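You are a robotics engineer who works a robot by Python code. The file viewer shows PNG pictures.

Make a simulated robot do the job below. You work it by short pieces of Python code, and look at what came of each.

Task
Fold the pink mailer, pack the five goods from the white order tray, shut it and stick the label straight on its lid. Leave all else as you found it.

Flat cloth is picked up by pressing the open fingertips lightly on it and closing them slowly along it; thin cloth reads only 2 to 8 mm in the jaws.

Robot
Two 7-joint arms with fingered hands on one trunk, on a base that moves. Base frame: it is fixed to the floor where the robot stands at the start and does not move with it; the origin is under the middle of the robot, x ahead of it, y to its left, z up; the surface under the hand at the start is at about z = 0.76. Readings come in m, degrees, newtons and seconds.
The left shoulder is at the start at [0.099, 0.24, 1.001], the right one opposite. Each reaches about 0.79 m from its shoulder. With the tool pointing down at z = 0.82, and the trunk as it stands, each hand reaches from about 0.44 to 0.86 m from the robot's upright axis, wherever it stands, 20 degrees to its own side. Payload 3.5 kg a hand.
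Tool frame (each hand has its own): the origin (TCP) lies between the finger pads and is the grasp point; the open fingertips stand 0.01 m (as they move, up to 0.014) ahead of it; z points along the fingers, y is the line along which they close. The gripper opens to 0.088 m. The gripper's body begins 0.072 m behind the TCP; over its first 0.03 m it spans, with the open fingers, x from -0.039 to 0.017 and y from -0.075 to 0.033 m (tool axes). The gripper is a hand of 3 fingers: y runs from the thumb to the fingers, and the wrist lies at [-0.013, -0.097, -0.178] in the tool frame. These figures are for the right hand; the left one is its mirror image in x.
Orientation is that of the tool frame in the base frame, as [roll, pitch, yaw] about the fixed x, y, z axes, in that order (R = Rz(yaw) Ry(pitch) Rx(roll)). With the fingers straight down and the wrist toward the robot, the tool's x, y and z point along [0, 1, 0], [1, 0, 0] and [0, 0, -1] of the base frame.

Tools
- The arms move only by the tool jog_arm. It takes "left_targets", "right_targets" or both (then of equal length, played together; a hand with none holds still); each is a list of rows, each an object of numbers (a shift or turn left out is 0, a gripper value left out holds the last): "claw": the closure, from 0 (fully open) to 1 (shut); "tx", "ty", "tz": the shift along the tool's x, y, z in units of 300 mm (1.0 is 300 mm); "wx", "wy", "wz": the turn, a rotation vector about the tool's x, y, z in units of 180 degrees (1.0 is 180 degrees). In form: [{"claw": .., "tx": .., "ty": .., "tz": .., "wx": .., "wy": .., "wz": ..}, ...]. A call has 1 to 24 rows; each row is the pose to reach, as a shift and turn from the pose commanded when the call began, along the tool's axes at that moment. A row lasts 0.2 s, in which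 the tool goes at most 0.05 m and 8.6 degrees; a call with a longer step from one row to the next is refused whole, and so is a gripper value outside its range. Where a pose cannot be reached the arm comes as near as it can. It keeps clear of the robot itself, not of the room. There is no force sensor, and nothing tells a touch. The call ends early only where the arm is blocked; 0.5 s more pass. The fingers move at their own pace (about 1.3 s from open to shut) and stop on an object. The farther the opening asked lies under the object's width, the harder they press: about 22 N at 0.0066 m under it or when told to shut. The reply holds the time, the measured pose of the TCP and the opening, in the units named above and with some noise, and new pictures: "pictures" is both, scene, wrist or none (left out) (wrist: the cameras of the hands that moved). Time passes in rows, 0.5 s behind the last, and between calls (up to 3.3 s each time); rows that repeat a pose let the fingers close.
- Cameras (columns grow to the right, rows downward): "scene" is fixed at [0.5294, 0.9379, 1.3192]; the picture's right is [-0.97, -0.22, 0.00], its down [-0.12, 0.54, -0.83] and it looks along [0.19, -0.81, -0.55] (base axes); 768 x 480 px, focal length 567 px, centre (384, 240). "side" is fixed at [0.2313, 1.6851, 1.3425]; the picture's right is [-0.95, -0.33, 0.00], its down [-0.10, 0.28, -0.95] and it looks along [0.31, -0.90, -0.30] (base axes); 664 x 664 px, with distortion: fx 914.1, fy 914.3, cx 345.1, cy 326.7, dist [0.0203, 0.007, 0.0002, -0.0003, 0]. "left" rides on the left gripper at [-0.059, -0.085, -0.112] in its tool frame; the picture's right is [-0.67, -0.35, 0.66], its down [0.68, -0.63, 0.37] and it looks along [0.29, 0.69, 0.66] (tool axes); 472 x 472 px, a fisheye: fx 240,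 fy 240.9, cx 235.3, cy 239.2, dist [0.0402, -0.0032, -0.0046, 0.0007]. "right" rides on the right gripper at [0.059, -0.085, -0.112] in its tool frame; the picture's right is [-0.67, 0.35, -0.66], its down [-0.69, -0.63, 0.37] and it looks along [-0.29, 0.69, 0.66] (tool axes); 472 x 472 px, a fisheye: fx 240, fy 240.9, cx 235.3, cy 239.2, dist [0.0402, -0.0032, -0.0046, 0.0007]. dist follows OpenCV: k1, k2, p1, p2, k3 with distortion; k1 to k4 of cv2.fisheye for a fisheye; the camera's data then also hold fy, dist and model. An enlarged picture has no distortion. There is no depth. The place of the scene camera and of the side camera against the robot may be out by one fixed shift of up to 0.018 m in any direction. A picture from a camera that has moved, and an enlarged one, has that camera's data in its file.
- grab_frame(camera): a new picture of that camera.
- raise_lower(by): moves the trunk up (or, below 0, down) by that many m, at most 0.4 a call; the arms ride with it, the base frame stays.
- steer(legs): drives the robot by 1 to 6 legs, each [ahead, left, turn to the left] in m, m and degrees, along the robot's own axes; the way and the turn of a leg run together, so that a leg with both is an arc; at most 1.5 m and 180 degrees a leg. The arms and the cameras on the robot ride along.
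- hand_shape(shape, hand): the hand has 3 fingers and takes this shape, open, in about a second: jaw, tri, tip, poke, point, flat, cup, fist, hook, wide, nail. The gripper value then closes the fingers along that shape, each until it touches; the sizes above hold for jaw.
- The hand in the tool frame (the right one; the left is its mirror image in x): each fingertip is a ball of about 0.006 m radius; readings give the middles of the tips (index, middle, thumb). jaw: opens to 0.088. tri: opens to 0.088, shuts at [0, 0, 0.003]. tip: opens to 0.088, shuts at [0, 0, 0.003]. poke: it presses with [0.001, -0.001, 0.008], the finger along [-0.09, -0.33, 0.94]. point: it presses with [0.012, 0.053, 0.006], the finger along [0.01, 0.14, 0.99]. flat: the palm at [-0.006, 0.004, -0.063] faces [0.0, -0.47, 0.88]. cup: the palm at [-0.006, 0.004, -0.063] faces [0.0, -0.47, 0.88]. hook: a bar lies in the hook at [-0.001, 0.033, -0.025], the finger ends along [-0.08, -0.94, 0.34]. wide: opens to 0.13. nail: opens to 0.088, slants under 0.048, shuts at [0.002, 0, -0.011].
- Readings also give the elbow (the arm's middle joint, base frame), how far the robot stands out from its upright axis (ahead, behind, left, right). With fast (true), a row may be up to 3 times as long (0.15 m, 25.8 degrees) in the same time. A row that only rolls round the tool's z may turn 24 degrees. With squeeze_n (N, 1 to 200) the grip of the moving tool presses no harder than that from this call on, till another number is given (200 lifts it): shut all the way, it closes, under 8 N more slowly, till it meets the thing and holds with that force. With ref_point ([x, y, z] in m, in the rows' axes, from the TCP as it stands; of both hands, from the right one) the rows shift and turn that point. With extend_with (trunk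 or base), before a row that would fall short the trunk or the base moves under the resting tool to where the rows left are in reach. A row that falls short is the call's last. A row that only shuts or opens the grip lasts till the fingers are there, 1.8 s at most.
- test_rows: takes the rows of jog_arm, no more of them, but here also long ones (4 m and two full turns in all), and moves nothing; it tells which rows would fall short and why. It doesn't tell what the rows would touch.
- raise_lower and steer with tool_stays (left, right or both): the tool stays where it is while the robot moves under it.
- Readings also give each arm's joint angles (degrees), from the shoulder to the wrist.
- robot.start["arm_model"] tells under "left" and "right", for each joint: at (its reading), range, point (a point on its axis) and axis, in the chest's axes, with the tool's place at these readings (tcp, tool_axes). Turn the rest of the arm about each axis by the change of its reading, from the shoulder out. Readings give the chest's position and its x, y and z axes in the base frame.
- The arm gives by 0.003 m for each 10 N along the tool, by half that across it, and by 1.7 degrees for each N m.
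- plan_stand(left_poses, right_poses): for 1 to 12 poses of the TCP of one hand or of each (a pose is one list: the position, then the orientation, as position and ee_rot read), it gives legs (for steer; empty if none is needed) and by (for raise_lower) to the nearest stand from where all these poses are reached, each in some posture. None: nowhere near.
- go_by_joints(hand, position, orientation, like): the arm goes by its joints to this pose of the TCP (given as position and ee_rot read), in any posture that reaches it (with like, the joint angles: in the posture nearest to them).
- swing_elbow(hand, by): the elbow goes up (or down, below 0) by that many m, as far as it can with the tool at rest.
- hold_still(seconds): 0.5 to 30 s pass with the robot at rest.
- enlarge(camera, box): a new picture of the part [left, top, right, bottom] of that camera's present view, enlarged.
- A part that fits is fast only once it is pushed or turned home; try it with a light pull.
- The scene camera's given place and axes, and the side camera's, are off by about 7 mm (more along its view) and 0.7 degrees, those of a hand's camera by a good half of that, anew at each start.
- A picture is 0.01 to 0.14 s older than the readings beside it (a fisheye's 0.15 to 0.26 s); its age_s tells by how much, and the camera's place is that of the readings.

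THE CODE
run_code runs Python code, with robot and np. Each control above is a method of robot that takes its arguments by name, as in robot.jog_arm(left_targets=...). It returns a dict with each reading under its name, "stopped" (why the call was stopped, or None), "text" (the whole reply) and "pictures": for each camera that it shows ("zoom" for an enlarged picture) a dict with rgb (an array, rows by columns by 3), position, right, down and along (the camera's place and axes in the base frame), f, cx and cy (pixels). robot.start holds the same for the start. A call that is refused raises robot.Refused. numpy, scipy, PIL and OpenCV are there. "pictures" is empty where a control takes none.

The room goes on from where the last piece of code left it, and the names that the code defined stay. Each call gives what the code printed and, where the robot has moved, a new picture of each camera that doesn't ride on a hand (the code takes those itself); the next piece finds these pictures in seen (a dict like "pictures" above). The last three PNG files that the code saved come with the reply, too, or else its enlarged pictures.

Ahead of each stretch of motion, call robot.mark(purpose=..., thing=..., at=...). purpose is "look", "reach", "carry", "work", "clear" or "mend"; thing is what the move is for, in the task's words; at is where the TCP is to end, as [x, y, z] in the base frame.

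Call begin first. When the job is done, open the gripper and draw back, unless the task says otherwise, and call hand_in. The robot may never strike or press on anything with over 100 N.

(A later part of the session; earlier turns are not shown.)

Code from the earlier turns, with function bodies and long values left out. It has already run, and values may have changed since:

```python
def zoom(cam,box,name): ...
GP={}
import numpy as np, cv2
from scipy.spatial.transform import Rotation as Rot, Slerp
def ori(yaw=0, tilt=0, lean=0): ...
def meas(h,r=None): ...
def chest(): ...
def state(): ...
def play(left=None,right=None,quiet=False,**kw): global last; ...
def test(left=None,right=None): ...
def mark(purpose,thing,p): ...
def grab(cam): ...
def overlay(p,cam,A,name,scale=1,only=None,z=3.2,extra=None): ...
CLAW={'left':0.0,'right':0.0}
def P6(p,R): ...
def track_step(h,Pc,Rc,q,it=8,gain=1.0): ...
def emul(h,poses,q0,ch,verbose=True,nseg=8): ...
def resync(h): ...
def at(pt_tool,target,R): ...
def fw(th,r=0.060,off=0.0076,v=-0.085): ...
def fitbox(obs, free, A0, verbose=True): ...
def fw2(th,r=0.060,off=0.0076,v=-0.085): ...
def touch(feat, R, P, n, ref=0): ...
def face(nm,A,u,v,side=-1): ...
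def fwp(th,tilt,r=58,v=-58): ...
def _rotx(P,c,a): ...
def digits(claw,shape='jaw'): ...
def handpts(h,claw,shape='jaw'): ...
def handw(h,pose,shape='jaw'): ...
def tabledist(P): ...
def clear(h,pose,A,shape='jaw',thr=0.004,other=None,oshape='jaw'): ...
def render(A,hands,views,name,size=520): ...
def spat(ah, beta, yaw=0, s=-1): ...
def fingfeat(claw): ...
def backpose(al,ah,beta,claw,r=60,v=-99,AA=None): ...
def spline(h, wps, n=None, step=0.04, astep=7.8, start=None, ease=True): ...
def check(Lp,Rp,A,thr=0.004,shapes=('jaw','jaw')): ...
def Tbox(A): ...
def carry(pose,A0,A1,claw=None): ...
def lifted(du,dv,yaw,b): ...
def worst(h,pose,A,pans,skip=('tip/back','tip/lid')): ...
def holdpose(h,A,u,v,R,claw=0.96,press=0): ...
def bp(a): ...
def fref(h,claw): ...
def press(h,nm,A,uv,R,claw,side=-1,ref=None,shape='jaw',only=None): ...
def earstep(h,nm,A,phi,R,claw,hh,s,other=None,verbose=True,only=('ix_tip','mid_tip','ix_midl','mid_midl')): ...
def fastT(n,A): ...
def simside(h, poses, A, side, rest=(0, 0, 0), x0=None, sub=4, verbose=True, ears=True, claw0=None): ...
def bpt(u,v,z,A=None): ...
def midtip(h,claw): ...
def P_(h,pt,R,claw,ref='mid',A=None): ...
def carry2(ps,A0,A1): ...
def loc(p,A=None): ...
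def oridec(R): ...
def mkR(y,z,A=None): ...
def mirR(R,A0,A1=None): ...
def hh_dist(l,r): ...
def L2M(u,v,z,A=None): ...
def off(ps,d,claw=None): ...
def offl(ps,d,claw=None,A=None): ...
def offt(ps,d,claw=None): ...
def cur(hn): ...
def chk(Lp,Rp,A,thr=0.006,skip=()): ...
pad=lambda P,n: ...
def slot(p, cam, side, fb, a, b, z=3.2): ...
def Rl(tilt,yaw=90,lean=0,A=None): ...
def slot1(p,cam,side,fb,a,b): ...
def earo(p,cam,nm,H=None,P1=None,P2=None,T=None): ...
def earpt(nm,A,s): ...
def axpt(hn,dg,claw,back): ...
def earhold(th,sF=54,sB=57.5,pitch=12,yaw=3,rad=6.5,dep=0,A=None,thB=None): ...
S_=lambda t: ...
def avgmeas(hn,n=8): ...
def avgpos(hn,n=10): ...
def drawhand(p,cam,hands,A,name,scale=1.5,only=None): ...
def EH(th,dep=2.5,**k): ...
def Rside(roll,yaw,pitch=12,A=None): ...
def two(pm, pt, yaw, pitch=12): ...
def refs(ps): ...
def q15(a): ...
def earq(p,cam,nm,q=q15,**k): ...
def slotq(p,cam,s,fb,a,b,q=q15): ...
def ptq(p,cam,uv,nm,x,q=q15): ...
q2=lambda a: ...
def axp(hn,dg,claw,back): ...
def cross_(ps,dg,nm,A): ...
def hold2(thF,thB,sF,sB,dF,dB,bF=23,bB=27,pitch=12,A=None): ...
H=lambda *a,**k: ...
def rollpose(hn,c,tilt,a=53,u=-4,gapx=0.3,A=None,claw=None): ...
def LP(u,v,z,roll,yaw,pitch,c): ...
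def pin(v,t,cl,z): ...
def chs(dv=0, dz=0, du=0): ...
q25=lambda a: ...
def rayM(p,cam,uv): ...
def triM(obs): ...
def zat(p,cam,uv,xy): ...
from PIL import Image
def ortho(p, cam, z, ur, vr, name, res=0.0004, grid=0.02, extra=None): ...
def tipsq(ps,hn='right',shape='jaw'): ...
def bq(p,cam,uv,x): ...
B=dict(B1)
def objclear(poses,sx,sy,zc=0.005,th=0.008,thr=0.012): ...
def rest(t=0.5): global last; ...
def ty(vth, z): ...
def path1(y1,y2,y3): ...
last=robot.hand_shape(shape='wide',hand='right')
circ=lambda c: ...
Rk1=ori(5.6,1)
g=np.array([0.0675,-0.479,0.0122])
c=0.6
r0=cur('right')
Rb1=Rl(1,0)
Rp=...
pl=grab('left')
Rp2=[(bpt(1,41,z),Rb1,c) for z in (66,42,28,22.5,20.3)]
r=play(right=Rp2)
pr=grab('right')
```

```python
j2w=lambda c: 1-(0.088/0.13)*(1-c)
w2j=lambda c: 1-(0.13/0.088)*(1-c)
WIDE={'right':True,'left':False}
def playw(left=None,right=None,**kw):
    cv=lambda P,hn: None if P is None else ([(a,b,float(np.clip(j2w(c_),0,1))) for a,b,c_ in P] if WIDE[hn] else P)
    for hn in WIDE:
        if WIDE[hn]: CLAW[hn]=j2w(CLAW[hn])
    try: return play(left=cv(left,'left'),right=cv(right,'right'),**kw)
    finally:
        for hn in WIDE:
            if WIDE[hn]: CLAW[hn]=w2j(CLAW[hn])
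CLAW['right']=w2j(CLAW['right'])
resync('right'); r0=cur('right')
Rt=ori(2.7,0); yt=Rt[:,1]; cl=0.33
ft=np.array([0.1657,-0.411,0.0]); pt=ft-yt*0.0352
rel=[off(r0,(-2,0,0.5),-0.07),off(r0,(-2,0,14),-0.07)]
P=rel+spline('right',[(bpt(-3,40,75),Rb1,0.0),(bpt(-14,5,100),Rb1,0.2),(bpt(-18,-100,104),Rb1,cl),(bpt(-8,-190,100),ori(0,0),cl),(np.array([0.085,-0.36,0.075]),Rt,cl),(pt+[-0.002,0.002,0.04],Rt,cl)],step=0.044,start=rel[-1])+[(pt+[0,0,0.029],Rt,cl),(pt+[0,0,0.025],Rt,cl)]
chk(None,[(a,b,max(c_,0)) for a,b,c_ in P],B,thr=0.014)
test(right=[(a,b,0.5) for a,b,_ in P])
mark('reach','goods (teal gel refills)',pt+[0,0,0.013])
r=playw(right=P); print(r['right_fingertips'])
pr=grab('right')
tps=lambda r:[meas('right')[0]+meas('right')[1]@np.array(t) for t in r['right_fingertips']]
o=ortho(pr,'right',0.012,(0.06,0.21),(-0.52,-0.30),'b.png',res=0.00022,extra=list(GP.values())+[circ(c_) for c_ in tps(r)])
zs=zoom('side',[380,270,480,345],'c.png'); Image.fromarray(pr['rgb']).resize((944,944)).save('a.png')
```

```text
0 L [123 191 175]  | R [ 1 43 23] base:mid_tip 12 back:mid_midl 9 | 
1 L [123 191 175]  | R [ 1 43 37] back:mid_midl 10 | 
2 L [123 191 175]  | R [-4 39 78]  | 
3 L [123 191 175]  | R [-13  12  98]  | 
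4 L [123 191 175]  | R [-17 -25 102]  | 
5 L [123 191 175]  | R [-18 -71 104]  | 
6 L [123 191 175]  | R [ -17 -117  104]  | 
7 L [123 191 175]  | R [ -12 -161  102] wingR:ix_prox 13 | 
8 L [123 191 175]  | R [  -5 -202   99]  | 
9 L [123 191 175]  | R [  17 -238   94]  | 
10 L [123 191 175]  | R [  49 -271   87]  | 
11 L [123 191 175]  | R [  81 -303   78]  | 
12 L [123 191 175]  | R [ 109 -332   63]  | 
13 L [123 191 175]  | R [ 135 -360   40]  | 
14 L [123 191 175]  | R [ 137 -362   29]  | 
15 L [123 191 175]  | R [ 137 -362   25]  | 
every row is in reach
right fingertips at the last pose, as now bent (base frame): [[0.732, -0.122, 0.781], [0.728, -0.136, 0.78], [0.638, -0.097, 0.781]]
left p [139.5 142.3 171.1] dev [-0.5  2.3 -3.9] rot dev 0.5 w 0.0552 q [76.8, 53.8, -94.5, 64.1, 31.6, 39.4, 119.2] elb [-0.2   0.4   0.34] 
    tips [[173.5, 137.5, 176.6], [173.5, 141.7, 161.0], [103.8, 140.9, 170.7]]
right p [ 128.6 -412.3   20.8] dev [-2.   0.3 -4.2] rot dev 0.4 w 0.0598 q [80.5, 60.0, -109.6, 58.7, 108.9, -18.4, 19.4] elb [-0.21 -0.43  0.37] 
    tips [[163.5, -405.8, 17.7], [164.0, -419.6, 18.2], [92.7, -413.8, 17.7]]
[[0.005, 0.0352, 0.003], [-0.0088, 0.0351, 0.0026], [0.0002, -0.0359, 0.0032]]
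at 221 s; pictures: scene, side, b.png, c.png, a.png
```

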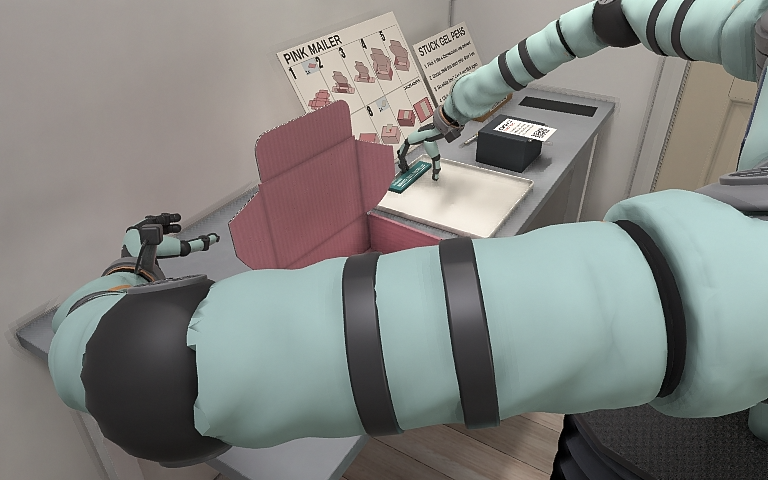

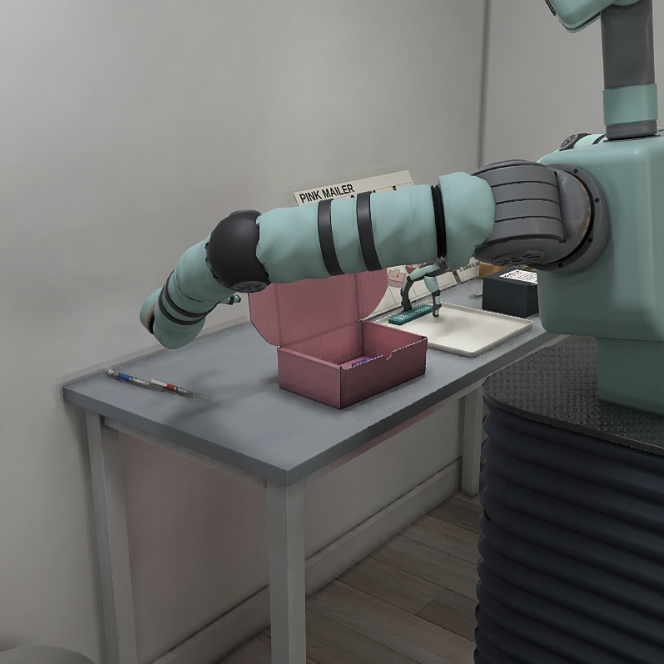

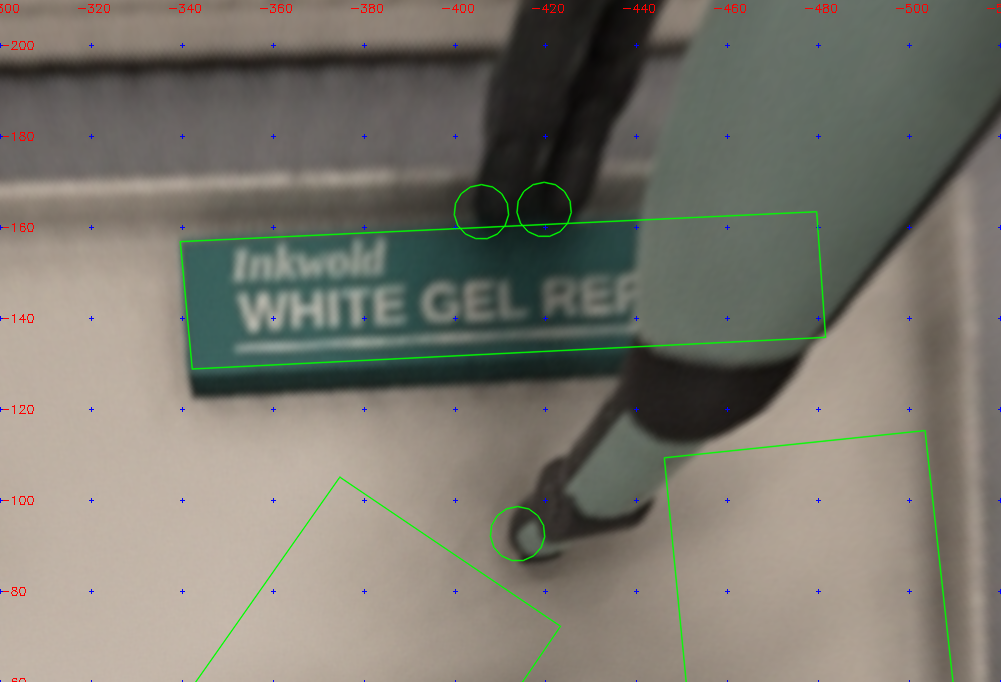

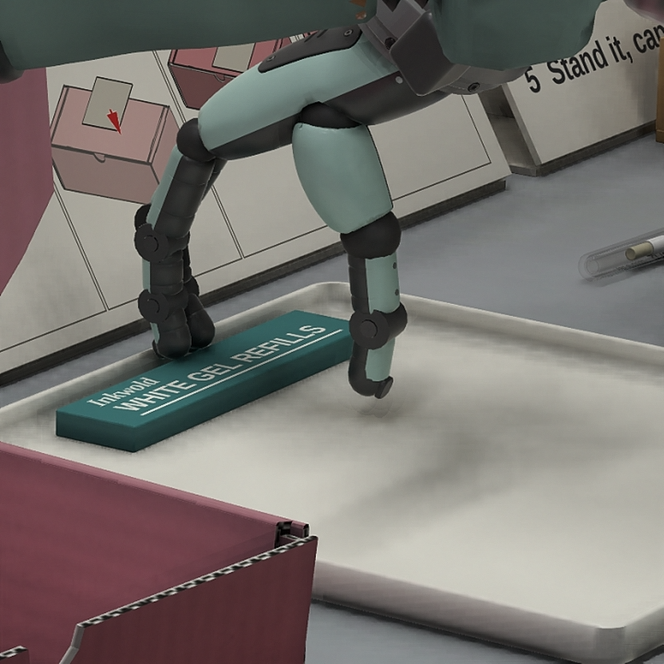

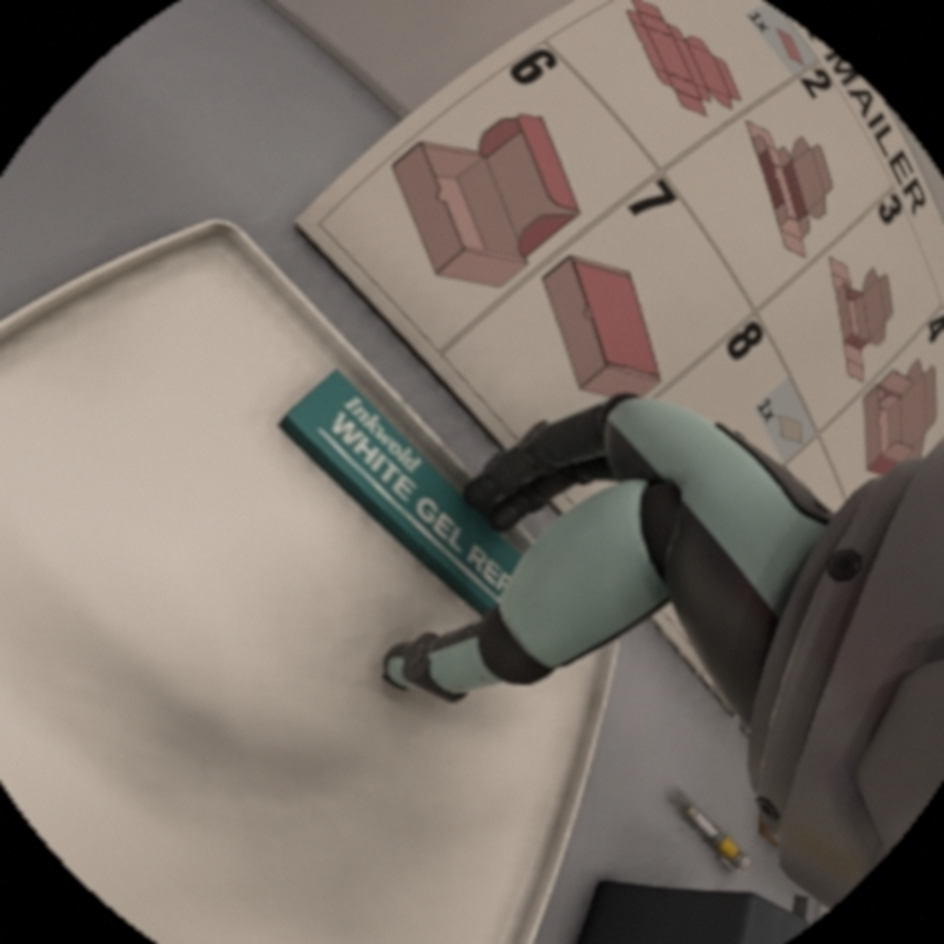

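```python
resync('right'); r0=cur('right'); f0=np.array([0.1637,0.0179])
def fz(u,z,c_=cl): return (r0[0]+yt*(u/1000-f0[0])+[0,0,z/1000-f0[1]],Rt,c_)
P=[fz(165,16.0),fz(162,15.7),fz(157.3,15.7),fz(157.3,15.7),fz(159.7,14.3),fz(160,11.0)]
r=playw(right=P)
pr=grab('right')
o=ortho(pr,'right',0.012,(0.06,0.21),(-0.52,-0.30),'b.png',res=0.00022,extra=list(GP.values())+[circ(c_) for c_ in tps(r)])
zs=zoom('side',[380,270,480,345],'c.png')
```

```text
left p [139.7 142.1 171.1] dev [-0.3  2.1 -3.9] rot dev 0.5 w 0.0552 q [76.8, 53.8, -94.5, 64.1, 31.6, 39.4, 119.2] elb [-0.2   0.4   0.34] 
    tips [[173.7, 137.3, 176.6], [173.7, 141.4, 161.0], [104.0, 140.7, 170.7]]
right p [ 125.4 -412.5   14.1] dev [0.5 0.  0.2] rot dev 0.3 w 0.0616 q [80.4, 59.9, -110.5, 59.3, 107.3, -17.3, 20.8] elb [-0.21 -0.43  0.36] 
    tips [[161.1, -406.1, 10.2], [160.8, -419.7, 11.5], [89.5, -413.9, 11.0]]
at 222 s; pictures: scene, side, b.png, c.png
```

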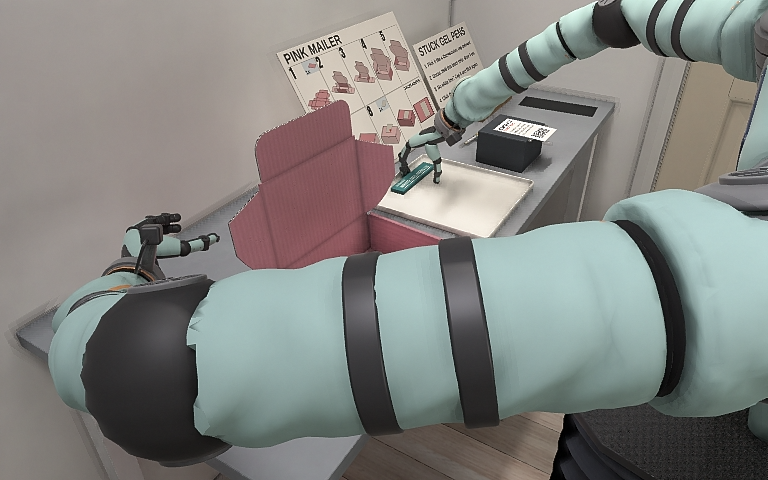

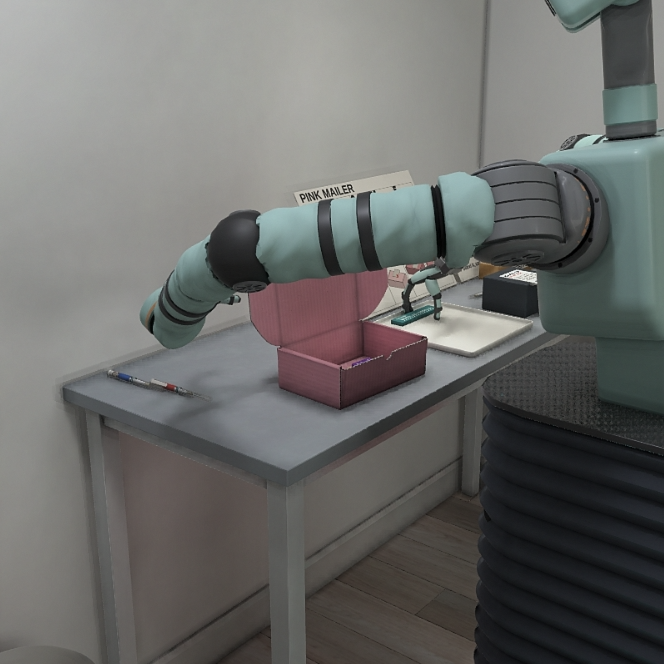

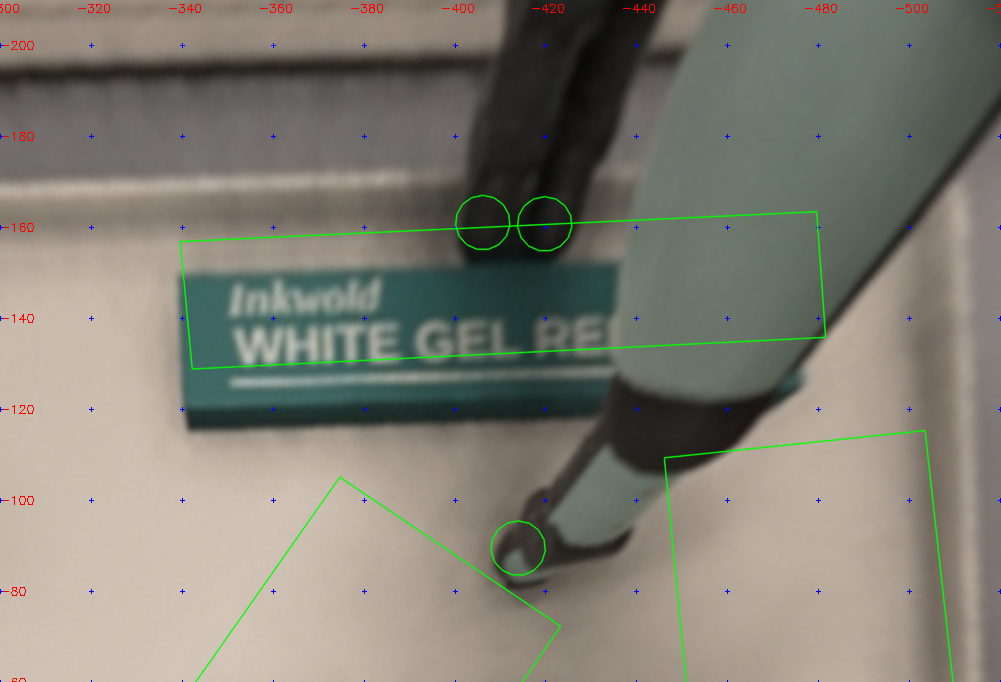

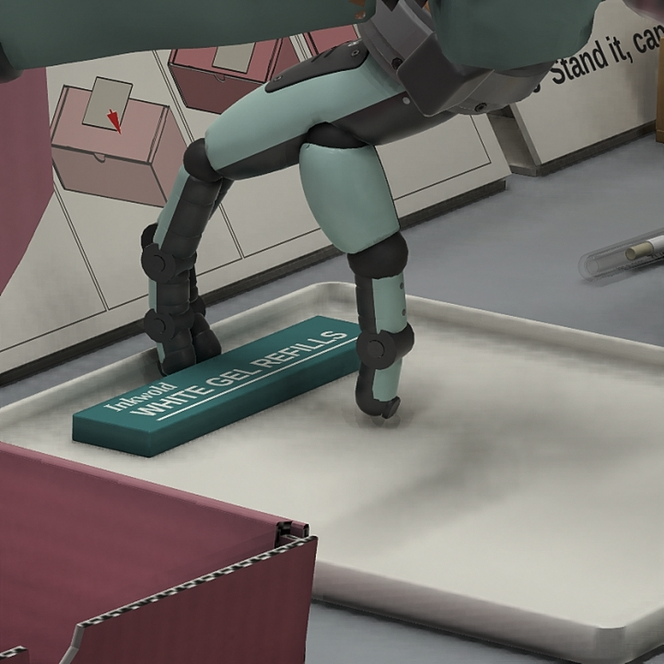

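```python
r0=cur('right'); c=0.97
r=playw(right=[off(r0,(3,1.5,-0.3),0.53),off(r0,(7,3,-0.5),0.73),off(r0,(8,3.2,-0.5),0.9),off(r0,(8,3.2,-0.5),c)])
w=r['right_gripper_width']
if 0.02<w<0.032:
    resync('right'); r0=cur('right'); Rb0=Rl(0,0)
    Rp=[off(r0,(0,0,5),c)]
    Rp+=spline('right',[(r0[0]+[-0.006,0.003,0.032],Rt,c),(np.array([0.07,-0.34,0.092]),ori(1,0),c),(bpt(2,-220,106),Rb0,c),(bpt(-10,-100,108),Rb0,c),(bpt(-5,-15,102),Rb0,c),(bpt(-4,0,82),Rb0,c)],start=Rp[0],step=0.04)
    Rp+=[(bpt(-4,0,z),Rb0,c) for z in (58,41,33,30)]
    chk(None,[(a,b,0.7) for a,b,_ in Rp],B,thr=0.016); objclear(Rp,0.14,0.028,thr=0.02)
    t=test(right=Rp)
```

```text
left p [139.5 142.3 171.2] dev [-0.5  2.3 -3.8] rot dev 0.5 w 0.0552 q [76.8, 53.8, -94.5, 64.1, 31.6, 39.4, 119.2] elb [-0.2   0.4   0.34] 
    tips [[173.5, 137.4, 176.7], [173.5, 141.6, 161.1], [103.8, 140.8, 170.8]]
right p [ 132.5 -409.    14.4] dev [-0.3  0.3  1. ] rot dev 0.3 w 0.0227 q [79.3, 58.3, -108.1, 56.5, 109.4, -18.9, 18.5] elb [-0.2  -0.43  0.36] 
    tips [[147.8, -402.5, 11.2], [150.0, -416.8, 10.5], [110.5, -410.7, 11.1]]
0 L [123 191 175]  | R [ 139 -358   19] table:ix_tip 10 | 
1 L [123 191 175]  | R [ 129 -353   53]  | 
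2 L [123 191 175]  | R [ 108 -330   75]  | 
3 L [123 191 175]  | R [  81 -300   89]  | 
4 L [123 191 175]  | R [  52 -274   97]  | 
5 L [123 191 175]  | R [  20 -248  103]  | 
6 L [123 191 175]  | R [   2 -219  106]  | 
7 L [123 191 175]  | R [  -3 -183  107]  | 
8 L [123 191 175]  | R [  -7 -144  108] wingR:mid_prox 12 | 
9 L [123 191 175]  | R [ -10 -104  108]  | 
10 L [123 191 175]  | R [ -9 -64 107]  | 
11 L [123 191 175]  | R [ -6 -26 104]  | 
12 L [123 191 175]  | R [-4  0 82]  | 
13 L [123 191 175]  | R [-4  0 58]  | 
14 L [123 191 175]  | R [-4  0 41]  | 
15 L [123 191 175]  | R [-4  0 33]  | 
16 L [123 191 175]  | R [-4  0 30]  | 
  obj 16 {'base': 18}
every row is in reach
right fingertips at the last pose, as now bent (base frame): [[0.716, 0.273, 0.787], [0.71, 0.26, 0.788], [0.679, 0.284, 0.788]]
at 224 s; pictures: scene, side
```

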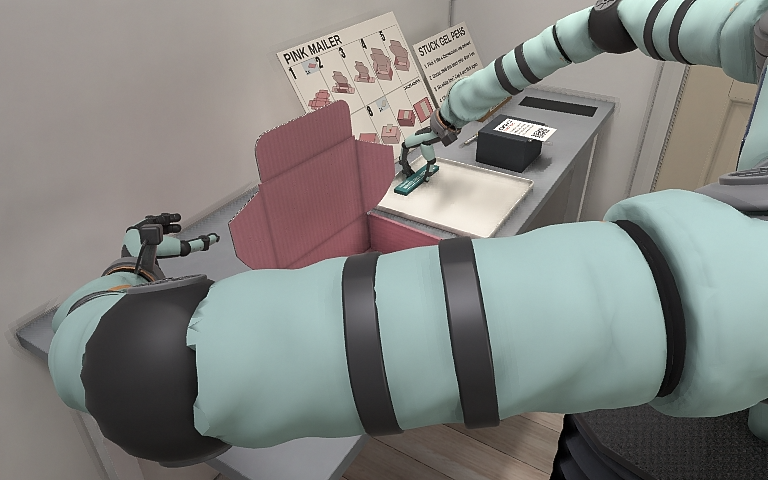

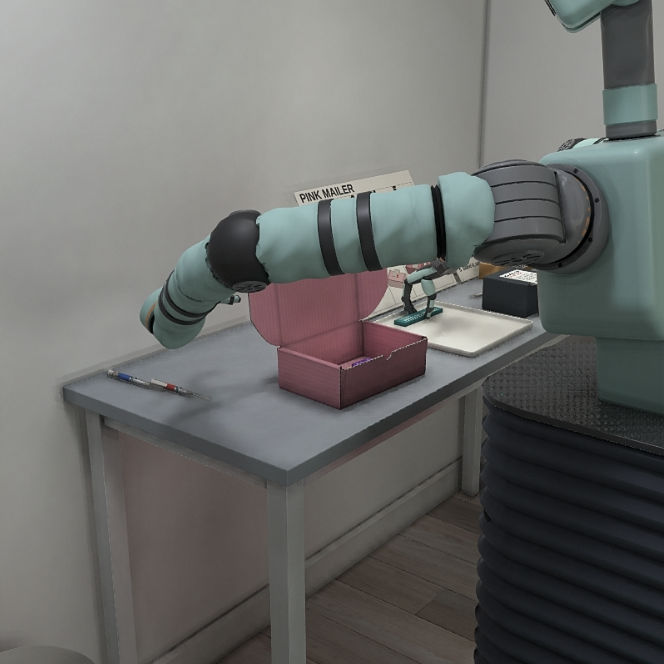

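```python
Rp=[off(r0,(0,0,5),c)]
Rp+=spline('right',[(r0[0]+[-0.006,0.003,0.032],Rt,c),(np.array([0.068,-0.34,0.092]),ori(1,0),c),(bpt(-4,-220,106),Rb0,c),(bpt(-15,-110,108),Rb0,c),(bpt(-6,-15,104),Rb0,c),(bpt(-4,0,86),Rb0,c)],start=Rp[0],step=0.04)
Rp+=[(bpt(-4,0,z),Rb0,c) for z in (60,42,34,31)]
mark('carry','goods (teal gel refills)',Rp[-1][0])
r=playw(right=Rp)
pl=grab('left'); pr=grab('right')
overlay(pl,'left',B,'a.png',scale=2); Image.fromarray(pr['rgb']).resize((944,944)).save('b.png')
```

```text
left p [137.9 142.2 171.8] dev [-2.1  2.2 -3.2] rot dev 0.5 w 0.0552 q [77.0, 54.2, -94.4, 64.7, 31.7, 39.1, 119.3] elb [-0.2   0.4   0.34] 
    tips [[171.9, 137.5, 177.4], [171.9, 141.5, 161.8], [102.2, 140.6, 171.3]]
right p [  6.8 -47.5  30.2] dev [ 2.  -2.3 -0.8] rot dev 0.3 w 0.022 q [94.2, 32.2, -107.7, 96.8, 61.9, -72.4, 131.5] elb [-0.14 -0.29  0.38] 
    tips [[21.5, -43.0, 26.0], [21.1, -56.9, 26.4], [-15.3, -47.3, 26.9]]
at 228 s; pictures: scene, side, a.png, b.png
```

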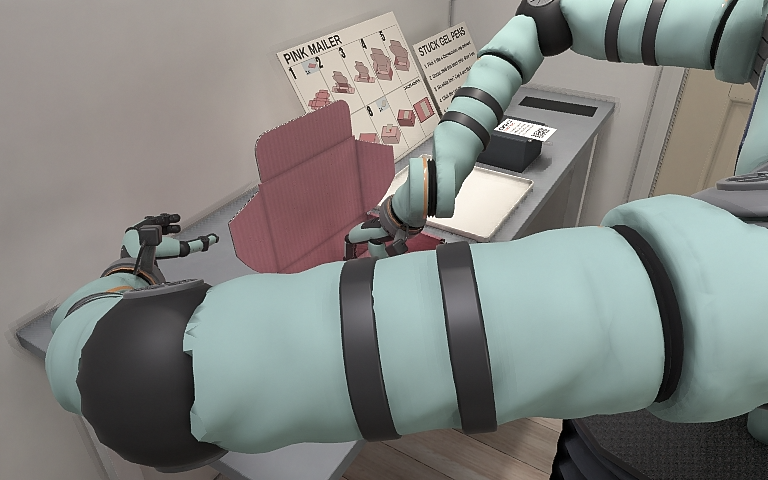

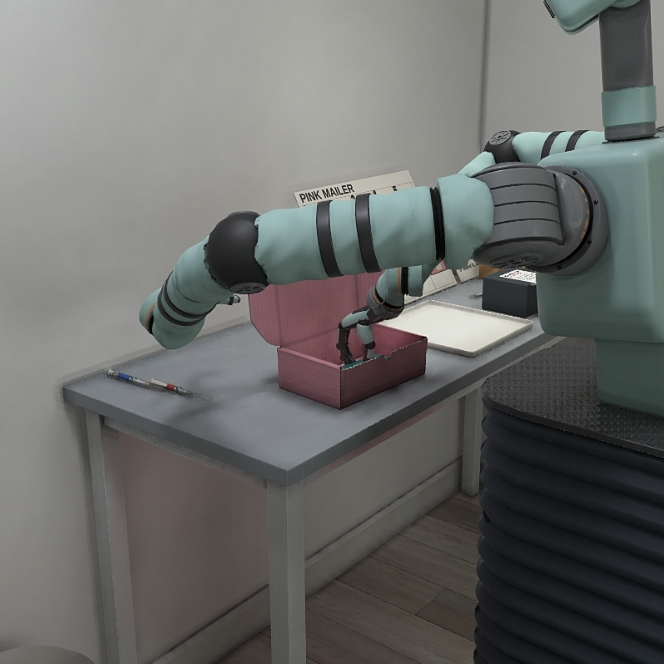

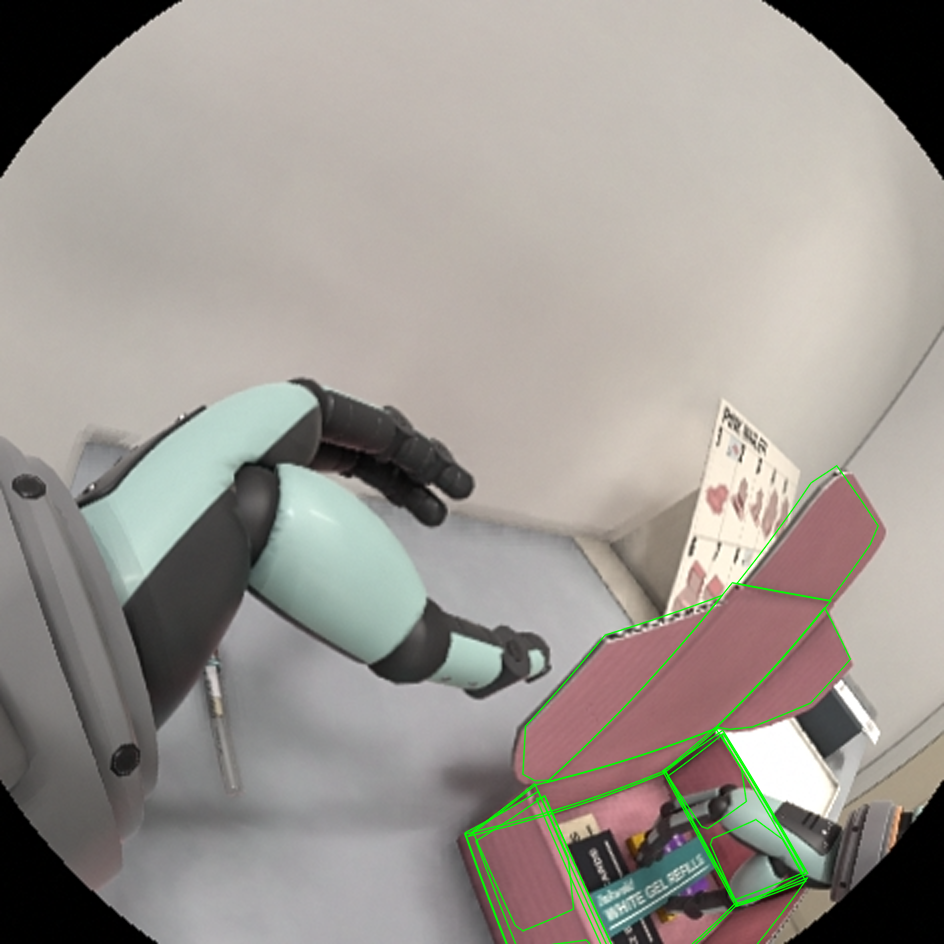

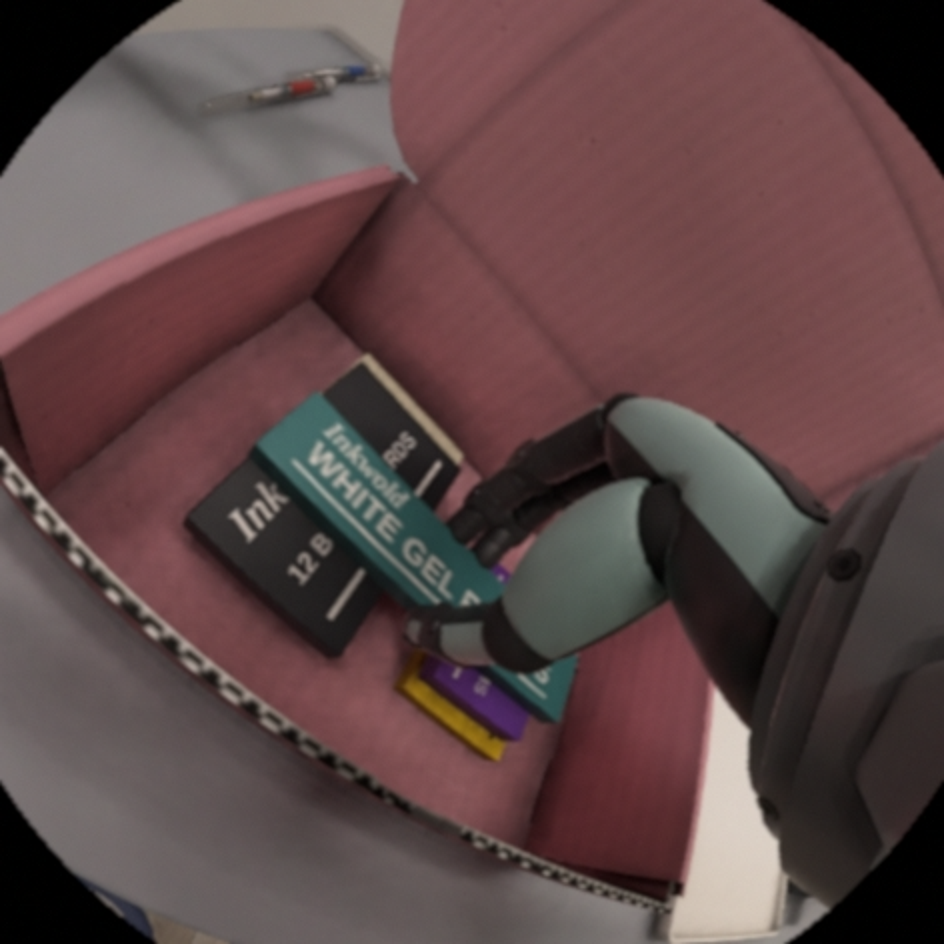

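```python
resync('right'); resync('left')
def AA(**k): 
    A=dict(B); A.update(k); return A
def lidA(alpha,back,**k): return AA(back=back,lid=180-back-alpha,**k)
def wingT(hn,A,s,d,gap=0.0):
    sg=1 if hn=='left' else -1
    F,n=face('wingL' if sg>0 else 'wingR',A,139+s,sg*(100+d),side=-1); return F+n*(0.0065+gap)
def sideR(hn,roll,yaw,pitch):
    R=Rside(roll,yaw,pitch,B); return R if hn=='left' else mirR(R,B,B)
def atT(hn,T,R,claw):
    r=np.array(digits(claw)['th'][3])/1000*([-1,1,1] if hn=='left' else 1); return (T-R@r,R,claw)
def sweep(hn,t,gap=0.0):
    ph=(103*t if hn=='left' else 39+64*t); A=lidA(98-3*min(1,2*t),84.6+2.4*min(1,2*t),wingL=103*t,wingR=39+64*t)
    d=50-6*t; R=sideR(hn,10*t,-10*t,12)
    return atT(hn,wingT(hn,A,70,d,gap),R,0.33),A
ts=np.linspace(0,1,11)
SL=[sweep('left',t)[0] for t in ts]; SR=[sweep('right',t)[0] for t in ts]; SA=[sweep('left',t)[1] for t in ts]
chk(SL,SR,SA,thr=0.012)
ch=chest(); qR=np.array(last['right_joint angles']); qL=np.array(last['left_joint angles'])
r0=cur('right')
rel=[off(r0,(0,0,0.3),0.58),off(r0,(0,0,16),0.58)]
Rs0=SR[0][1]; sl=Slerp([0,1],Rot.from_matrix([r0[1],Rs0])); RS=lambda t: sl(t).as_matrix()
pre=sweep('right',0,0.012)[0]
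PR=rel+spline('right',[(bpt(-8,-8,88),RS(0.03),0.55),(bpt(-22,-110,120),RS(0.3),0.5),(bpt(0,-190,135),RS(0.65),0.42),(bpt(65,-190,140),RS(0.92),0.35),pre],start=rel[-1],step=0.045)
chk(None,PR,B,thr=0.02)
q,_=emul('right',PR[1::2]+[PR[-1]]+SR[::5],qR,ch)
t=test(right=PR+SR[5::5])
```

```text
0 L [130 152 139] wingL:th_tip 0 | R [  97 -146  143] wingR:th_tip 0 | 
1 L [120 151 141] wingL:th_tip 0 | R [  92 -141  145] wingR:th_tip 0 | 
2 L [110 149 143] wingL:th_tip 0 | R [  86 -137  145] wingR:th_tip 0 | 
3 L [100 145 144] wingL:th_tip 0 | R [  82 -132  146] wingR:th_tip 0 | 
4 L [ 92 140 145] wingL:th_tip 0 | R [  77 -126  147] wingR:th_tip 0 | 
5 L [ 84 133 146] wingL:th_tip 0 | R [  74 -121  147] wingR:th_tip 0 | 
6 L [ 78 126 147] wingL:th_tip 0 | R [  72 -115  148] wingR:th_tip 0 | 
7 L [ 74 118 148] wingL:th_tip 0 | R [  71 -109  149] wingR:th_tip 0 | 
8 L [ 71 110 149] wingL:th_tip 0 | R [  70 -104  149] wingR:th_tip 0 | 
9 L [ 70 101 150] wingL:th_tip 0 | R [ 70 -98 150] wingR:th_tip 0 | 
10 L [ 70  92 151] wingL:th_tip 0 | R [ 70 -92 151] wingR:th_tip 0 | 
0 L [121 193 172]  | R [-2 -2 31] base:ix_tip 18 | 
1 L [121 193 172]  | R [-2 -2 46]  | 
2 L [121 193 172]  | R [-8 -8 87]  | 
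3 L [121 193 172]  | R [-14 -32 103]  | 
4 L [121 193 172]  | R [-20 -75 113]  | 
5 L [121 193 172]  | R [ -22 -111  120]  | 
6 L [121 193 172]  | R [ -19 -139  126]  | 
7 L [121 193 172]  | R [ -13 -166  130]  | 
8 L [121 193 172]  | R [  -6 -184  133]  | 
9 L [121 193 172]  | R [   3 -190  136]  | 
10 L [121 193 172]  | R [  21 -191  137]  | 
11 L [121 193 172]  | R [  47 -191  139]  | 
12 L [121 193 172]  | R [  74 -186  141]  | 
13 L [121 193 172]  | R [ 106 -153  142] wingR:th_tip 12 | 
     [ 0.007 -0.048  0.046] err 0.000 marg 44 [ 71.  33. -76.  97.  58. -93. 116.] elbow [-0.17 -0.33  0.28]
     [-0.007 -0.077  0.103] err 0.000 marg 33 [ 60.  42. -58. 111.  61. -96. 111.] elbow [-0.21 -0.38  0.26]
     [-0.018 -0.156  0.12 ] err 0.000 marg 25 [ 43.  58. -42. 119.  61. -73.  96.] elbow [-0.28 -0.47  0.25]
     [-0.012 -0.21   0.13 ] err 0.000 marg 25 [ 31.  66. -31. 115.  71. -48.  76.] elbow [-0.34 -0.51  0.27]
     [ 0.004 -0.236  0.136] err 0.000 marg 31 [ 26.  66. -27. 105.  97. -33.  48.] elbow [-0.35 -0.51  0.26]
     [ 0.048 -0.238  0.139] err 0.000 marg 41 [ 26.  48. -13.  88. 115. -47.  31.] elbow [-0.34 -0.46  0.19]
     [ 0.109 -0.203  0.142] err 0.000 marg 48 [ 36.  29.  -1.  69. 116. -59.  26.] elbow [-0.28 -0.37  0.16]
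     [ 0.109 -0.203  0.142] err 0.000 marg 48 [ 36.  25.   4.  69. 111. -64.  28.] elbow [-0.28 -0.36  0.15]
     [ 0.1   -0.195  0.143] err 0.000 marg 47 [ 34.  24.   5.  72. 109. -64.  30.] elbow [-0.29 -0.35  0.14]
     [ 0.077 -0.169  0.147] err 0.000 marg 45 [ 33.  22.   5.  75. 113. -68.  25.] elbow [-0.3  -0.34  0.14]
     [ 0.075 -0.14   0.151] err 0.000 marg 41 [ 37.  18.   6.  70. 117. -74.  18.] elbow [-0.28 -0.32  0.14]
every row is in reach
right fingertips at the last pose, as now bent (base frame): [[0.744, 0.166, 0.919], [0.746, 0.162, 0.906], [0.709, 0.171, 0.908]]
at 228 s; pictures: scene, side
```

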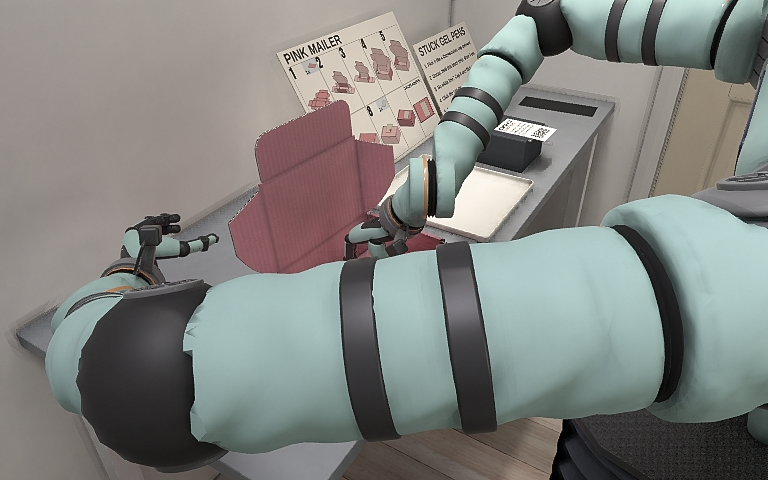

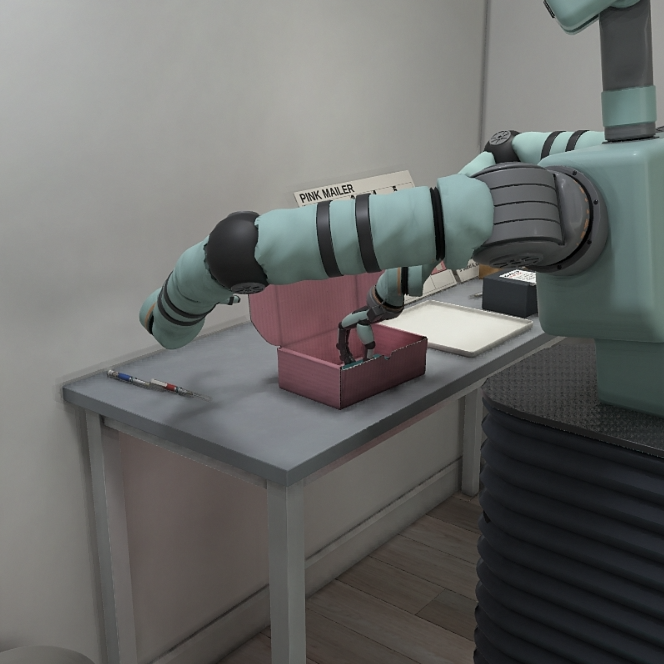

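```python
preL=sweep('left',0,0.010)[0]; pre=sweep('right',0,0.010)[0]
PR=rel+spline('right',[(bpt(-8,-8,88),RS(0.03),0.55),(bpt(-22,-110,120),RS(0.3),0.5),(bpt(0,-190,135),RS(0.65),0.42),(bpt(65,-190,140),RS(0.92),0.35),offl(pre,(-4,-12,0))],start=rel[-1],step=0.045)+[pre]
PL=spline('left',[(bpt(140,184,154),preL[1],0.33),preL],n=5)
PL=[cur('left')]*(len(PR)-6)+PL+[preL]
chk(PL[-6:],PR[-6:],B,thr=0.02)
mark('reach','mailer lid wings',pre[0])
r=playw(left=PL,right=PR)
pl=grab('left'); pr=grab('right')
lidp=['lid','wingL','wingR','tuck','back','sideL','sideR']
overlay(pl,'left',B,'a.png',scale=2,only=lidp); overlay(pr,'right',B,'b.png',scale=2,only=lidp)
```

```text
0 L [133 190 163]  | R [  -2 -189  134]  | 
1 L [140 185 155]  | R [  11 -191  137]  | 
2 L [140 177 148] wingL:th_tip 16 | R [  35 -191  138]  | 
3 L [140 166 142] wingL:th_tip 11 | R [  65 -190  140]  | 
4 L [140 152 137] wingL:th_tip 10 | R [ 101 -164  142] wingR:th_tip 15 | 
5 L [140 152 137] wingL:th_tip 10 | R [ 105 -152  142] wingR:th_tip 10 | 
left p [156.2  99.7 138.8] dev [ 1.1 -0.5  1.4] rot dev 0.2 w 0.0584 q [76.3, 42.0, -95.8, 50.2, 28.5, 43.8, 120.6] elb [-0.18  0.35  0.31] 
    tips [[191.1, 93.5, 144.4], [191.0, 97.5, 129.1], [120.0, 98.8, 138.9]]
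right p [ 106.4 -198.8  144.5] dev [-0.8  2.7  2.1] rot dev 0.3 w 0.0607 q [62.7, 61.2, -79.0, 73.0, 23.1, 34.1, 119.9] elb [-0.24 -0.46  0.31] 
    tips [[141.6, -195.3, 148.7], [141.2, -199.6, 134.6], [71.0, -194.1, 143.7]]
at 233 s; pictures: scene, side, a.png, b.png
```

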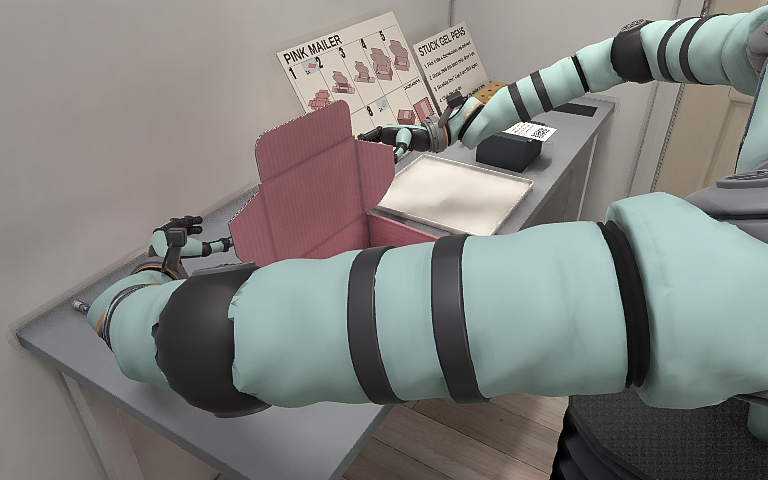

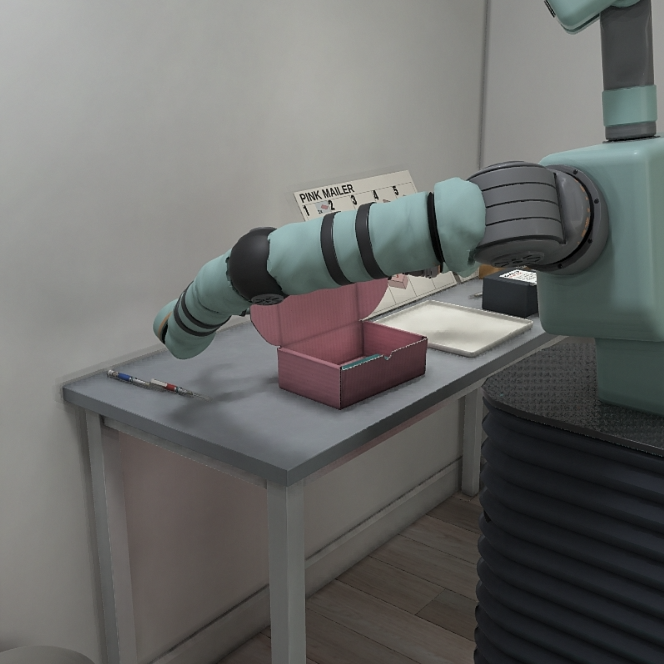

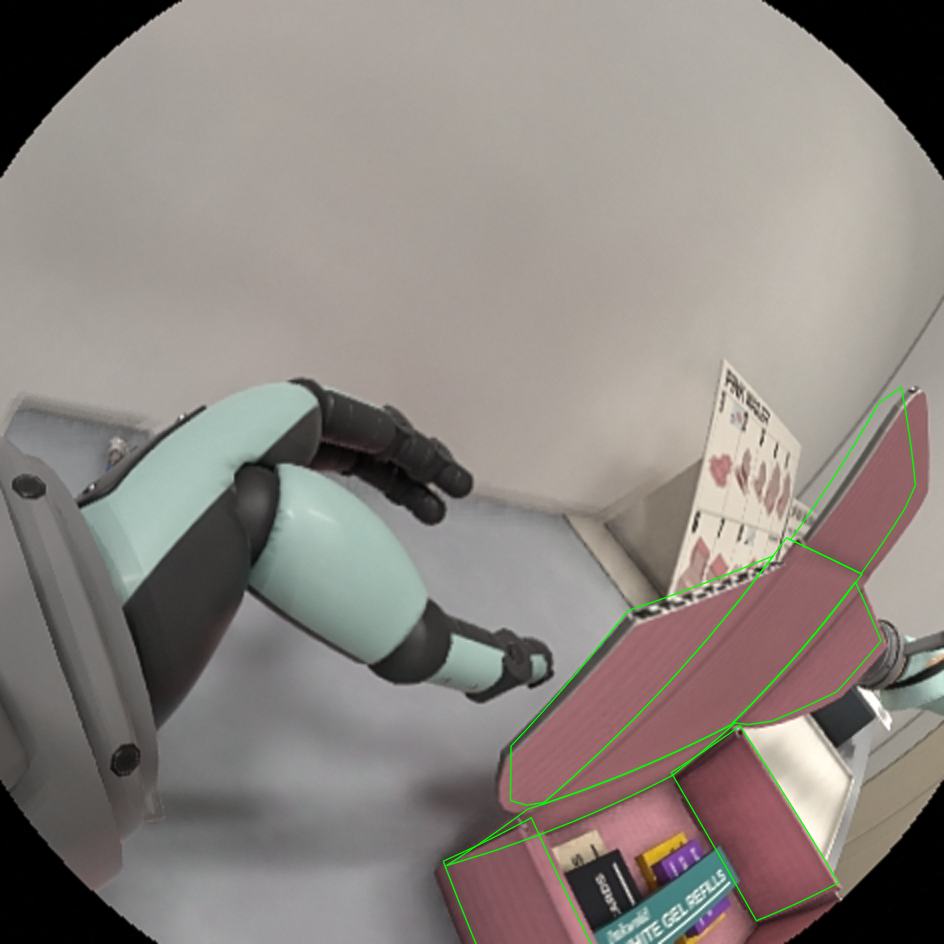

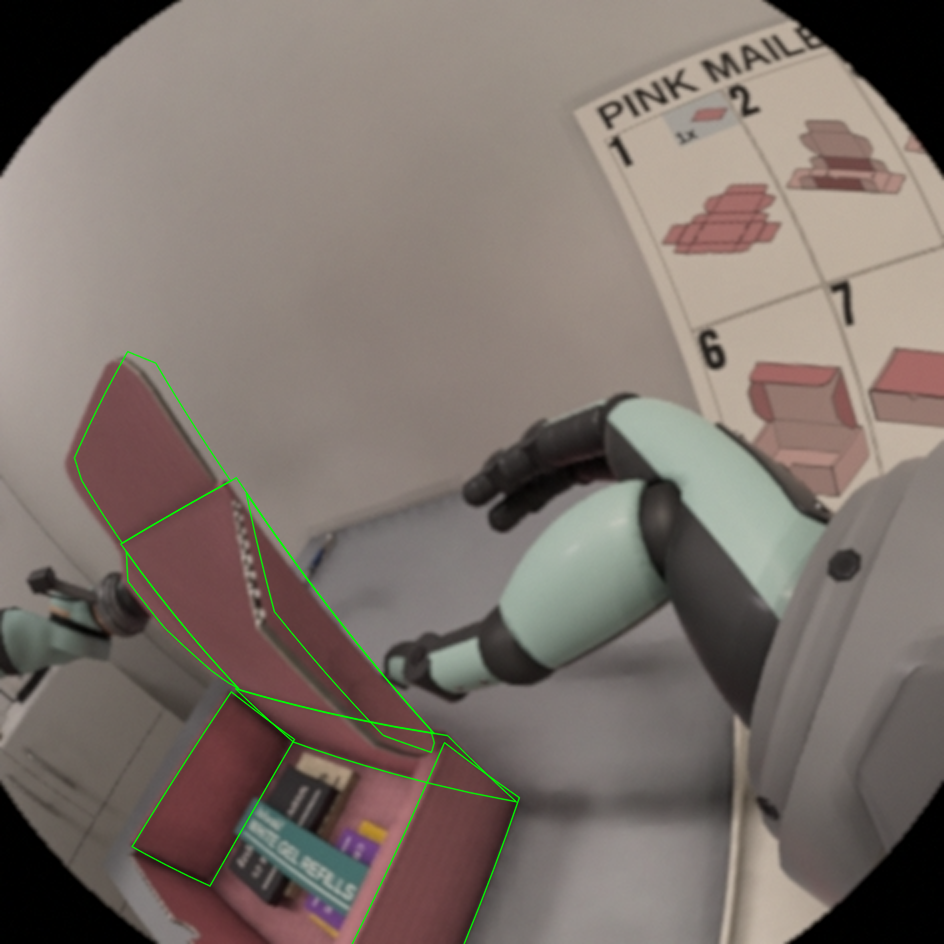

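```python
def pq(p,cam,uv,nm,x): return [(p,cam,(np.array(uv,float)+.5)/2-.5,nm,x)]
obs=pq(pl,'left',(633,615),'wingL',(247.5,159,1.6))+pq(pl,'left',(862,575),'lid',(275.5,-100,3.2))+pq(pl,'left',(886,642),'wingR',(247.5,-159,3.2))+pq(pl,'left',(917,392),'tuck',(338,77,1.6))+pq(pl,'left',(436,875),'base',(71,112,0))\
 +pq(pr,'right',(260,622),'wingR',(247.5,-159,1.6))+pq(pr,'right',(124,545),'lid',(275.5,100,3.2))+pq(pr,'right',(519,802),'base',(71,-112,0))+pq(pr,'right',(122,360),'tuck',(338,-77,1.6))+pq(pr,'right',(68,462),'tuck',(338,77,3.2))
B3=fitbox(obs,['du','dv','yaw','lid','wingR','wingL','tuck'],B)
overlay(pl,'left',B3,'a.png',scale=2,only=lidp); overlay(pr,'right',B3,'b.png',scale=2,only=lidp)
```

```text
{'du': 5.1, 'dv': -44.9, 'yaw': -2.2, 'front': 85.3, 'eFL': 90, 'eFR': 90, 'back': 84.6, 'dz': 0, 'pitch': 0, 'lid': -3.7, 'eBL': 90, 'wingR': 43.8, 'wingL': 1.5, 'eBR': 90, 'sideR': 90, 'spineR': 90, 'rollR': 90, 'sideL': 90, 'spineL': 90, 'rollL': 90, 'tuck': 6.1} [-1.7  1.6 -0.2 -0.1 -0.5  1.2 -2.7  1.3  0.9 -2.2 -0.6 -1.3 -2.3  0.1  1.8  1.4 -1.9 -1.1 -0.7  1. ]
at 233 s; pictures: a.png, b.png
```

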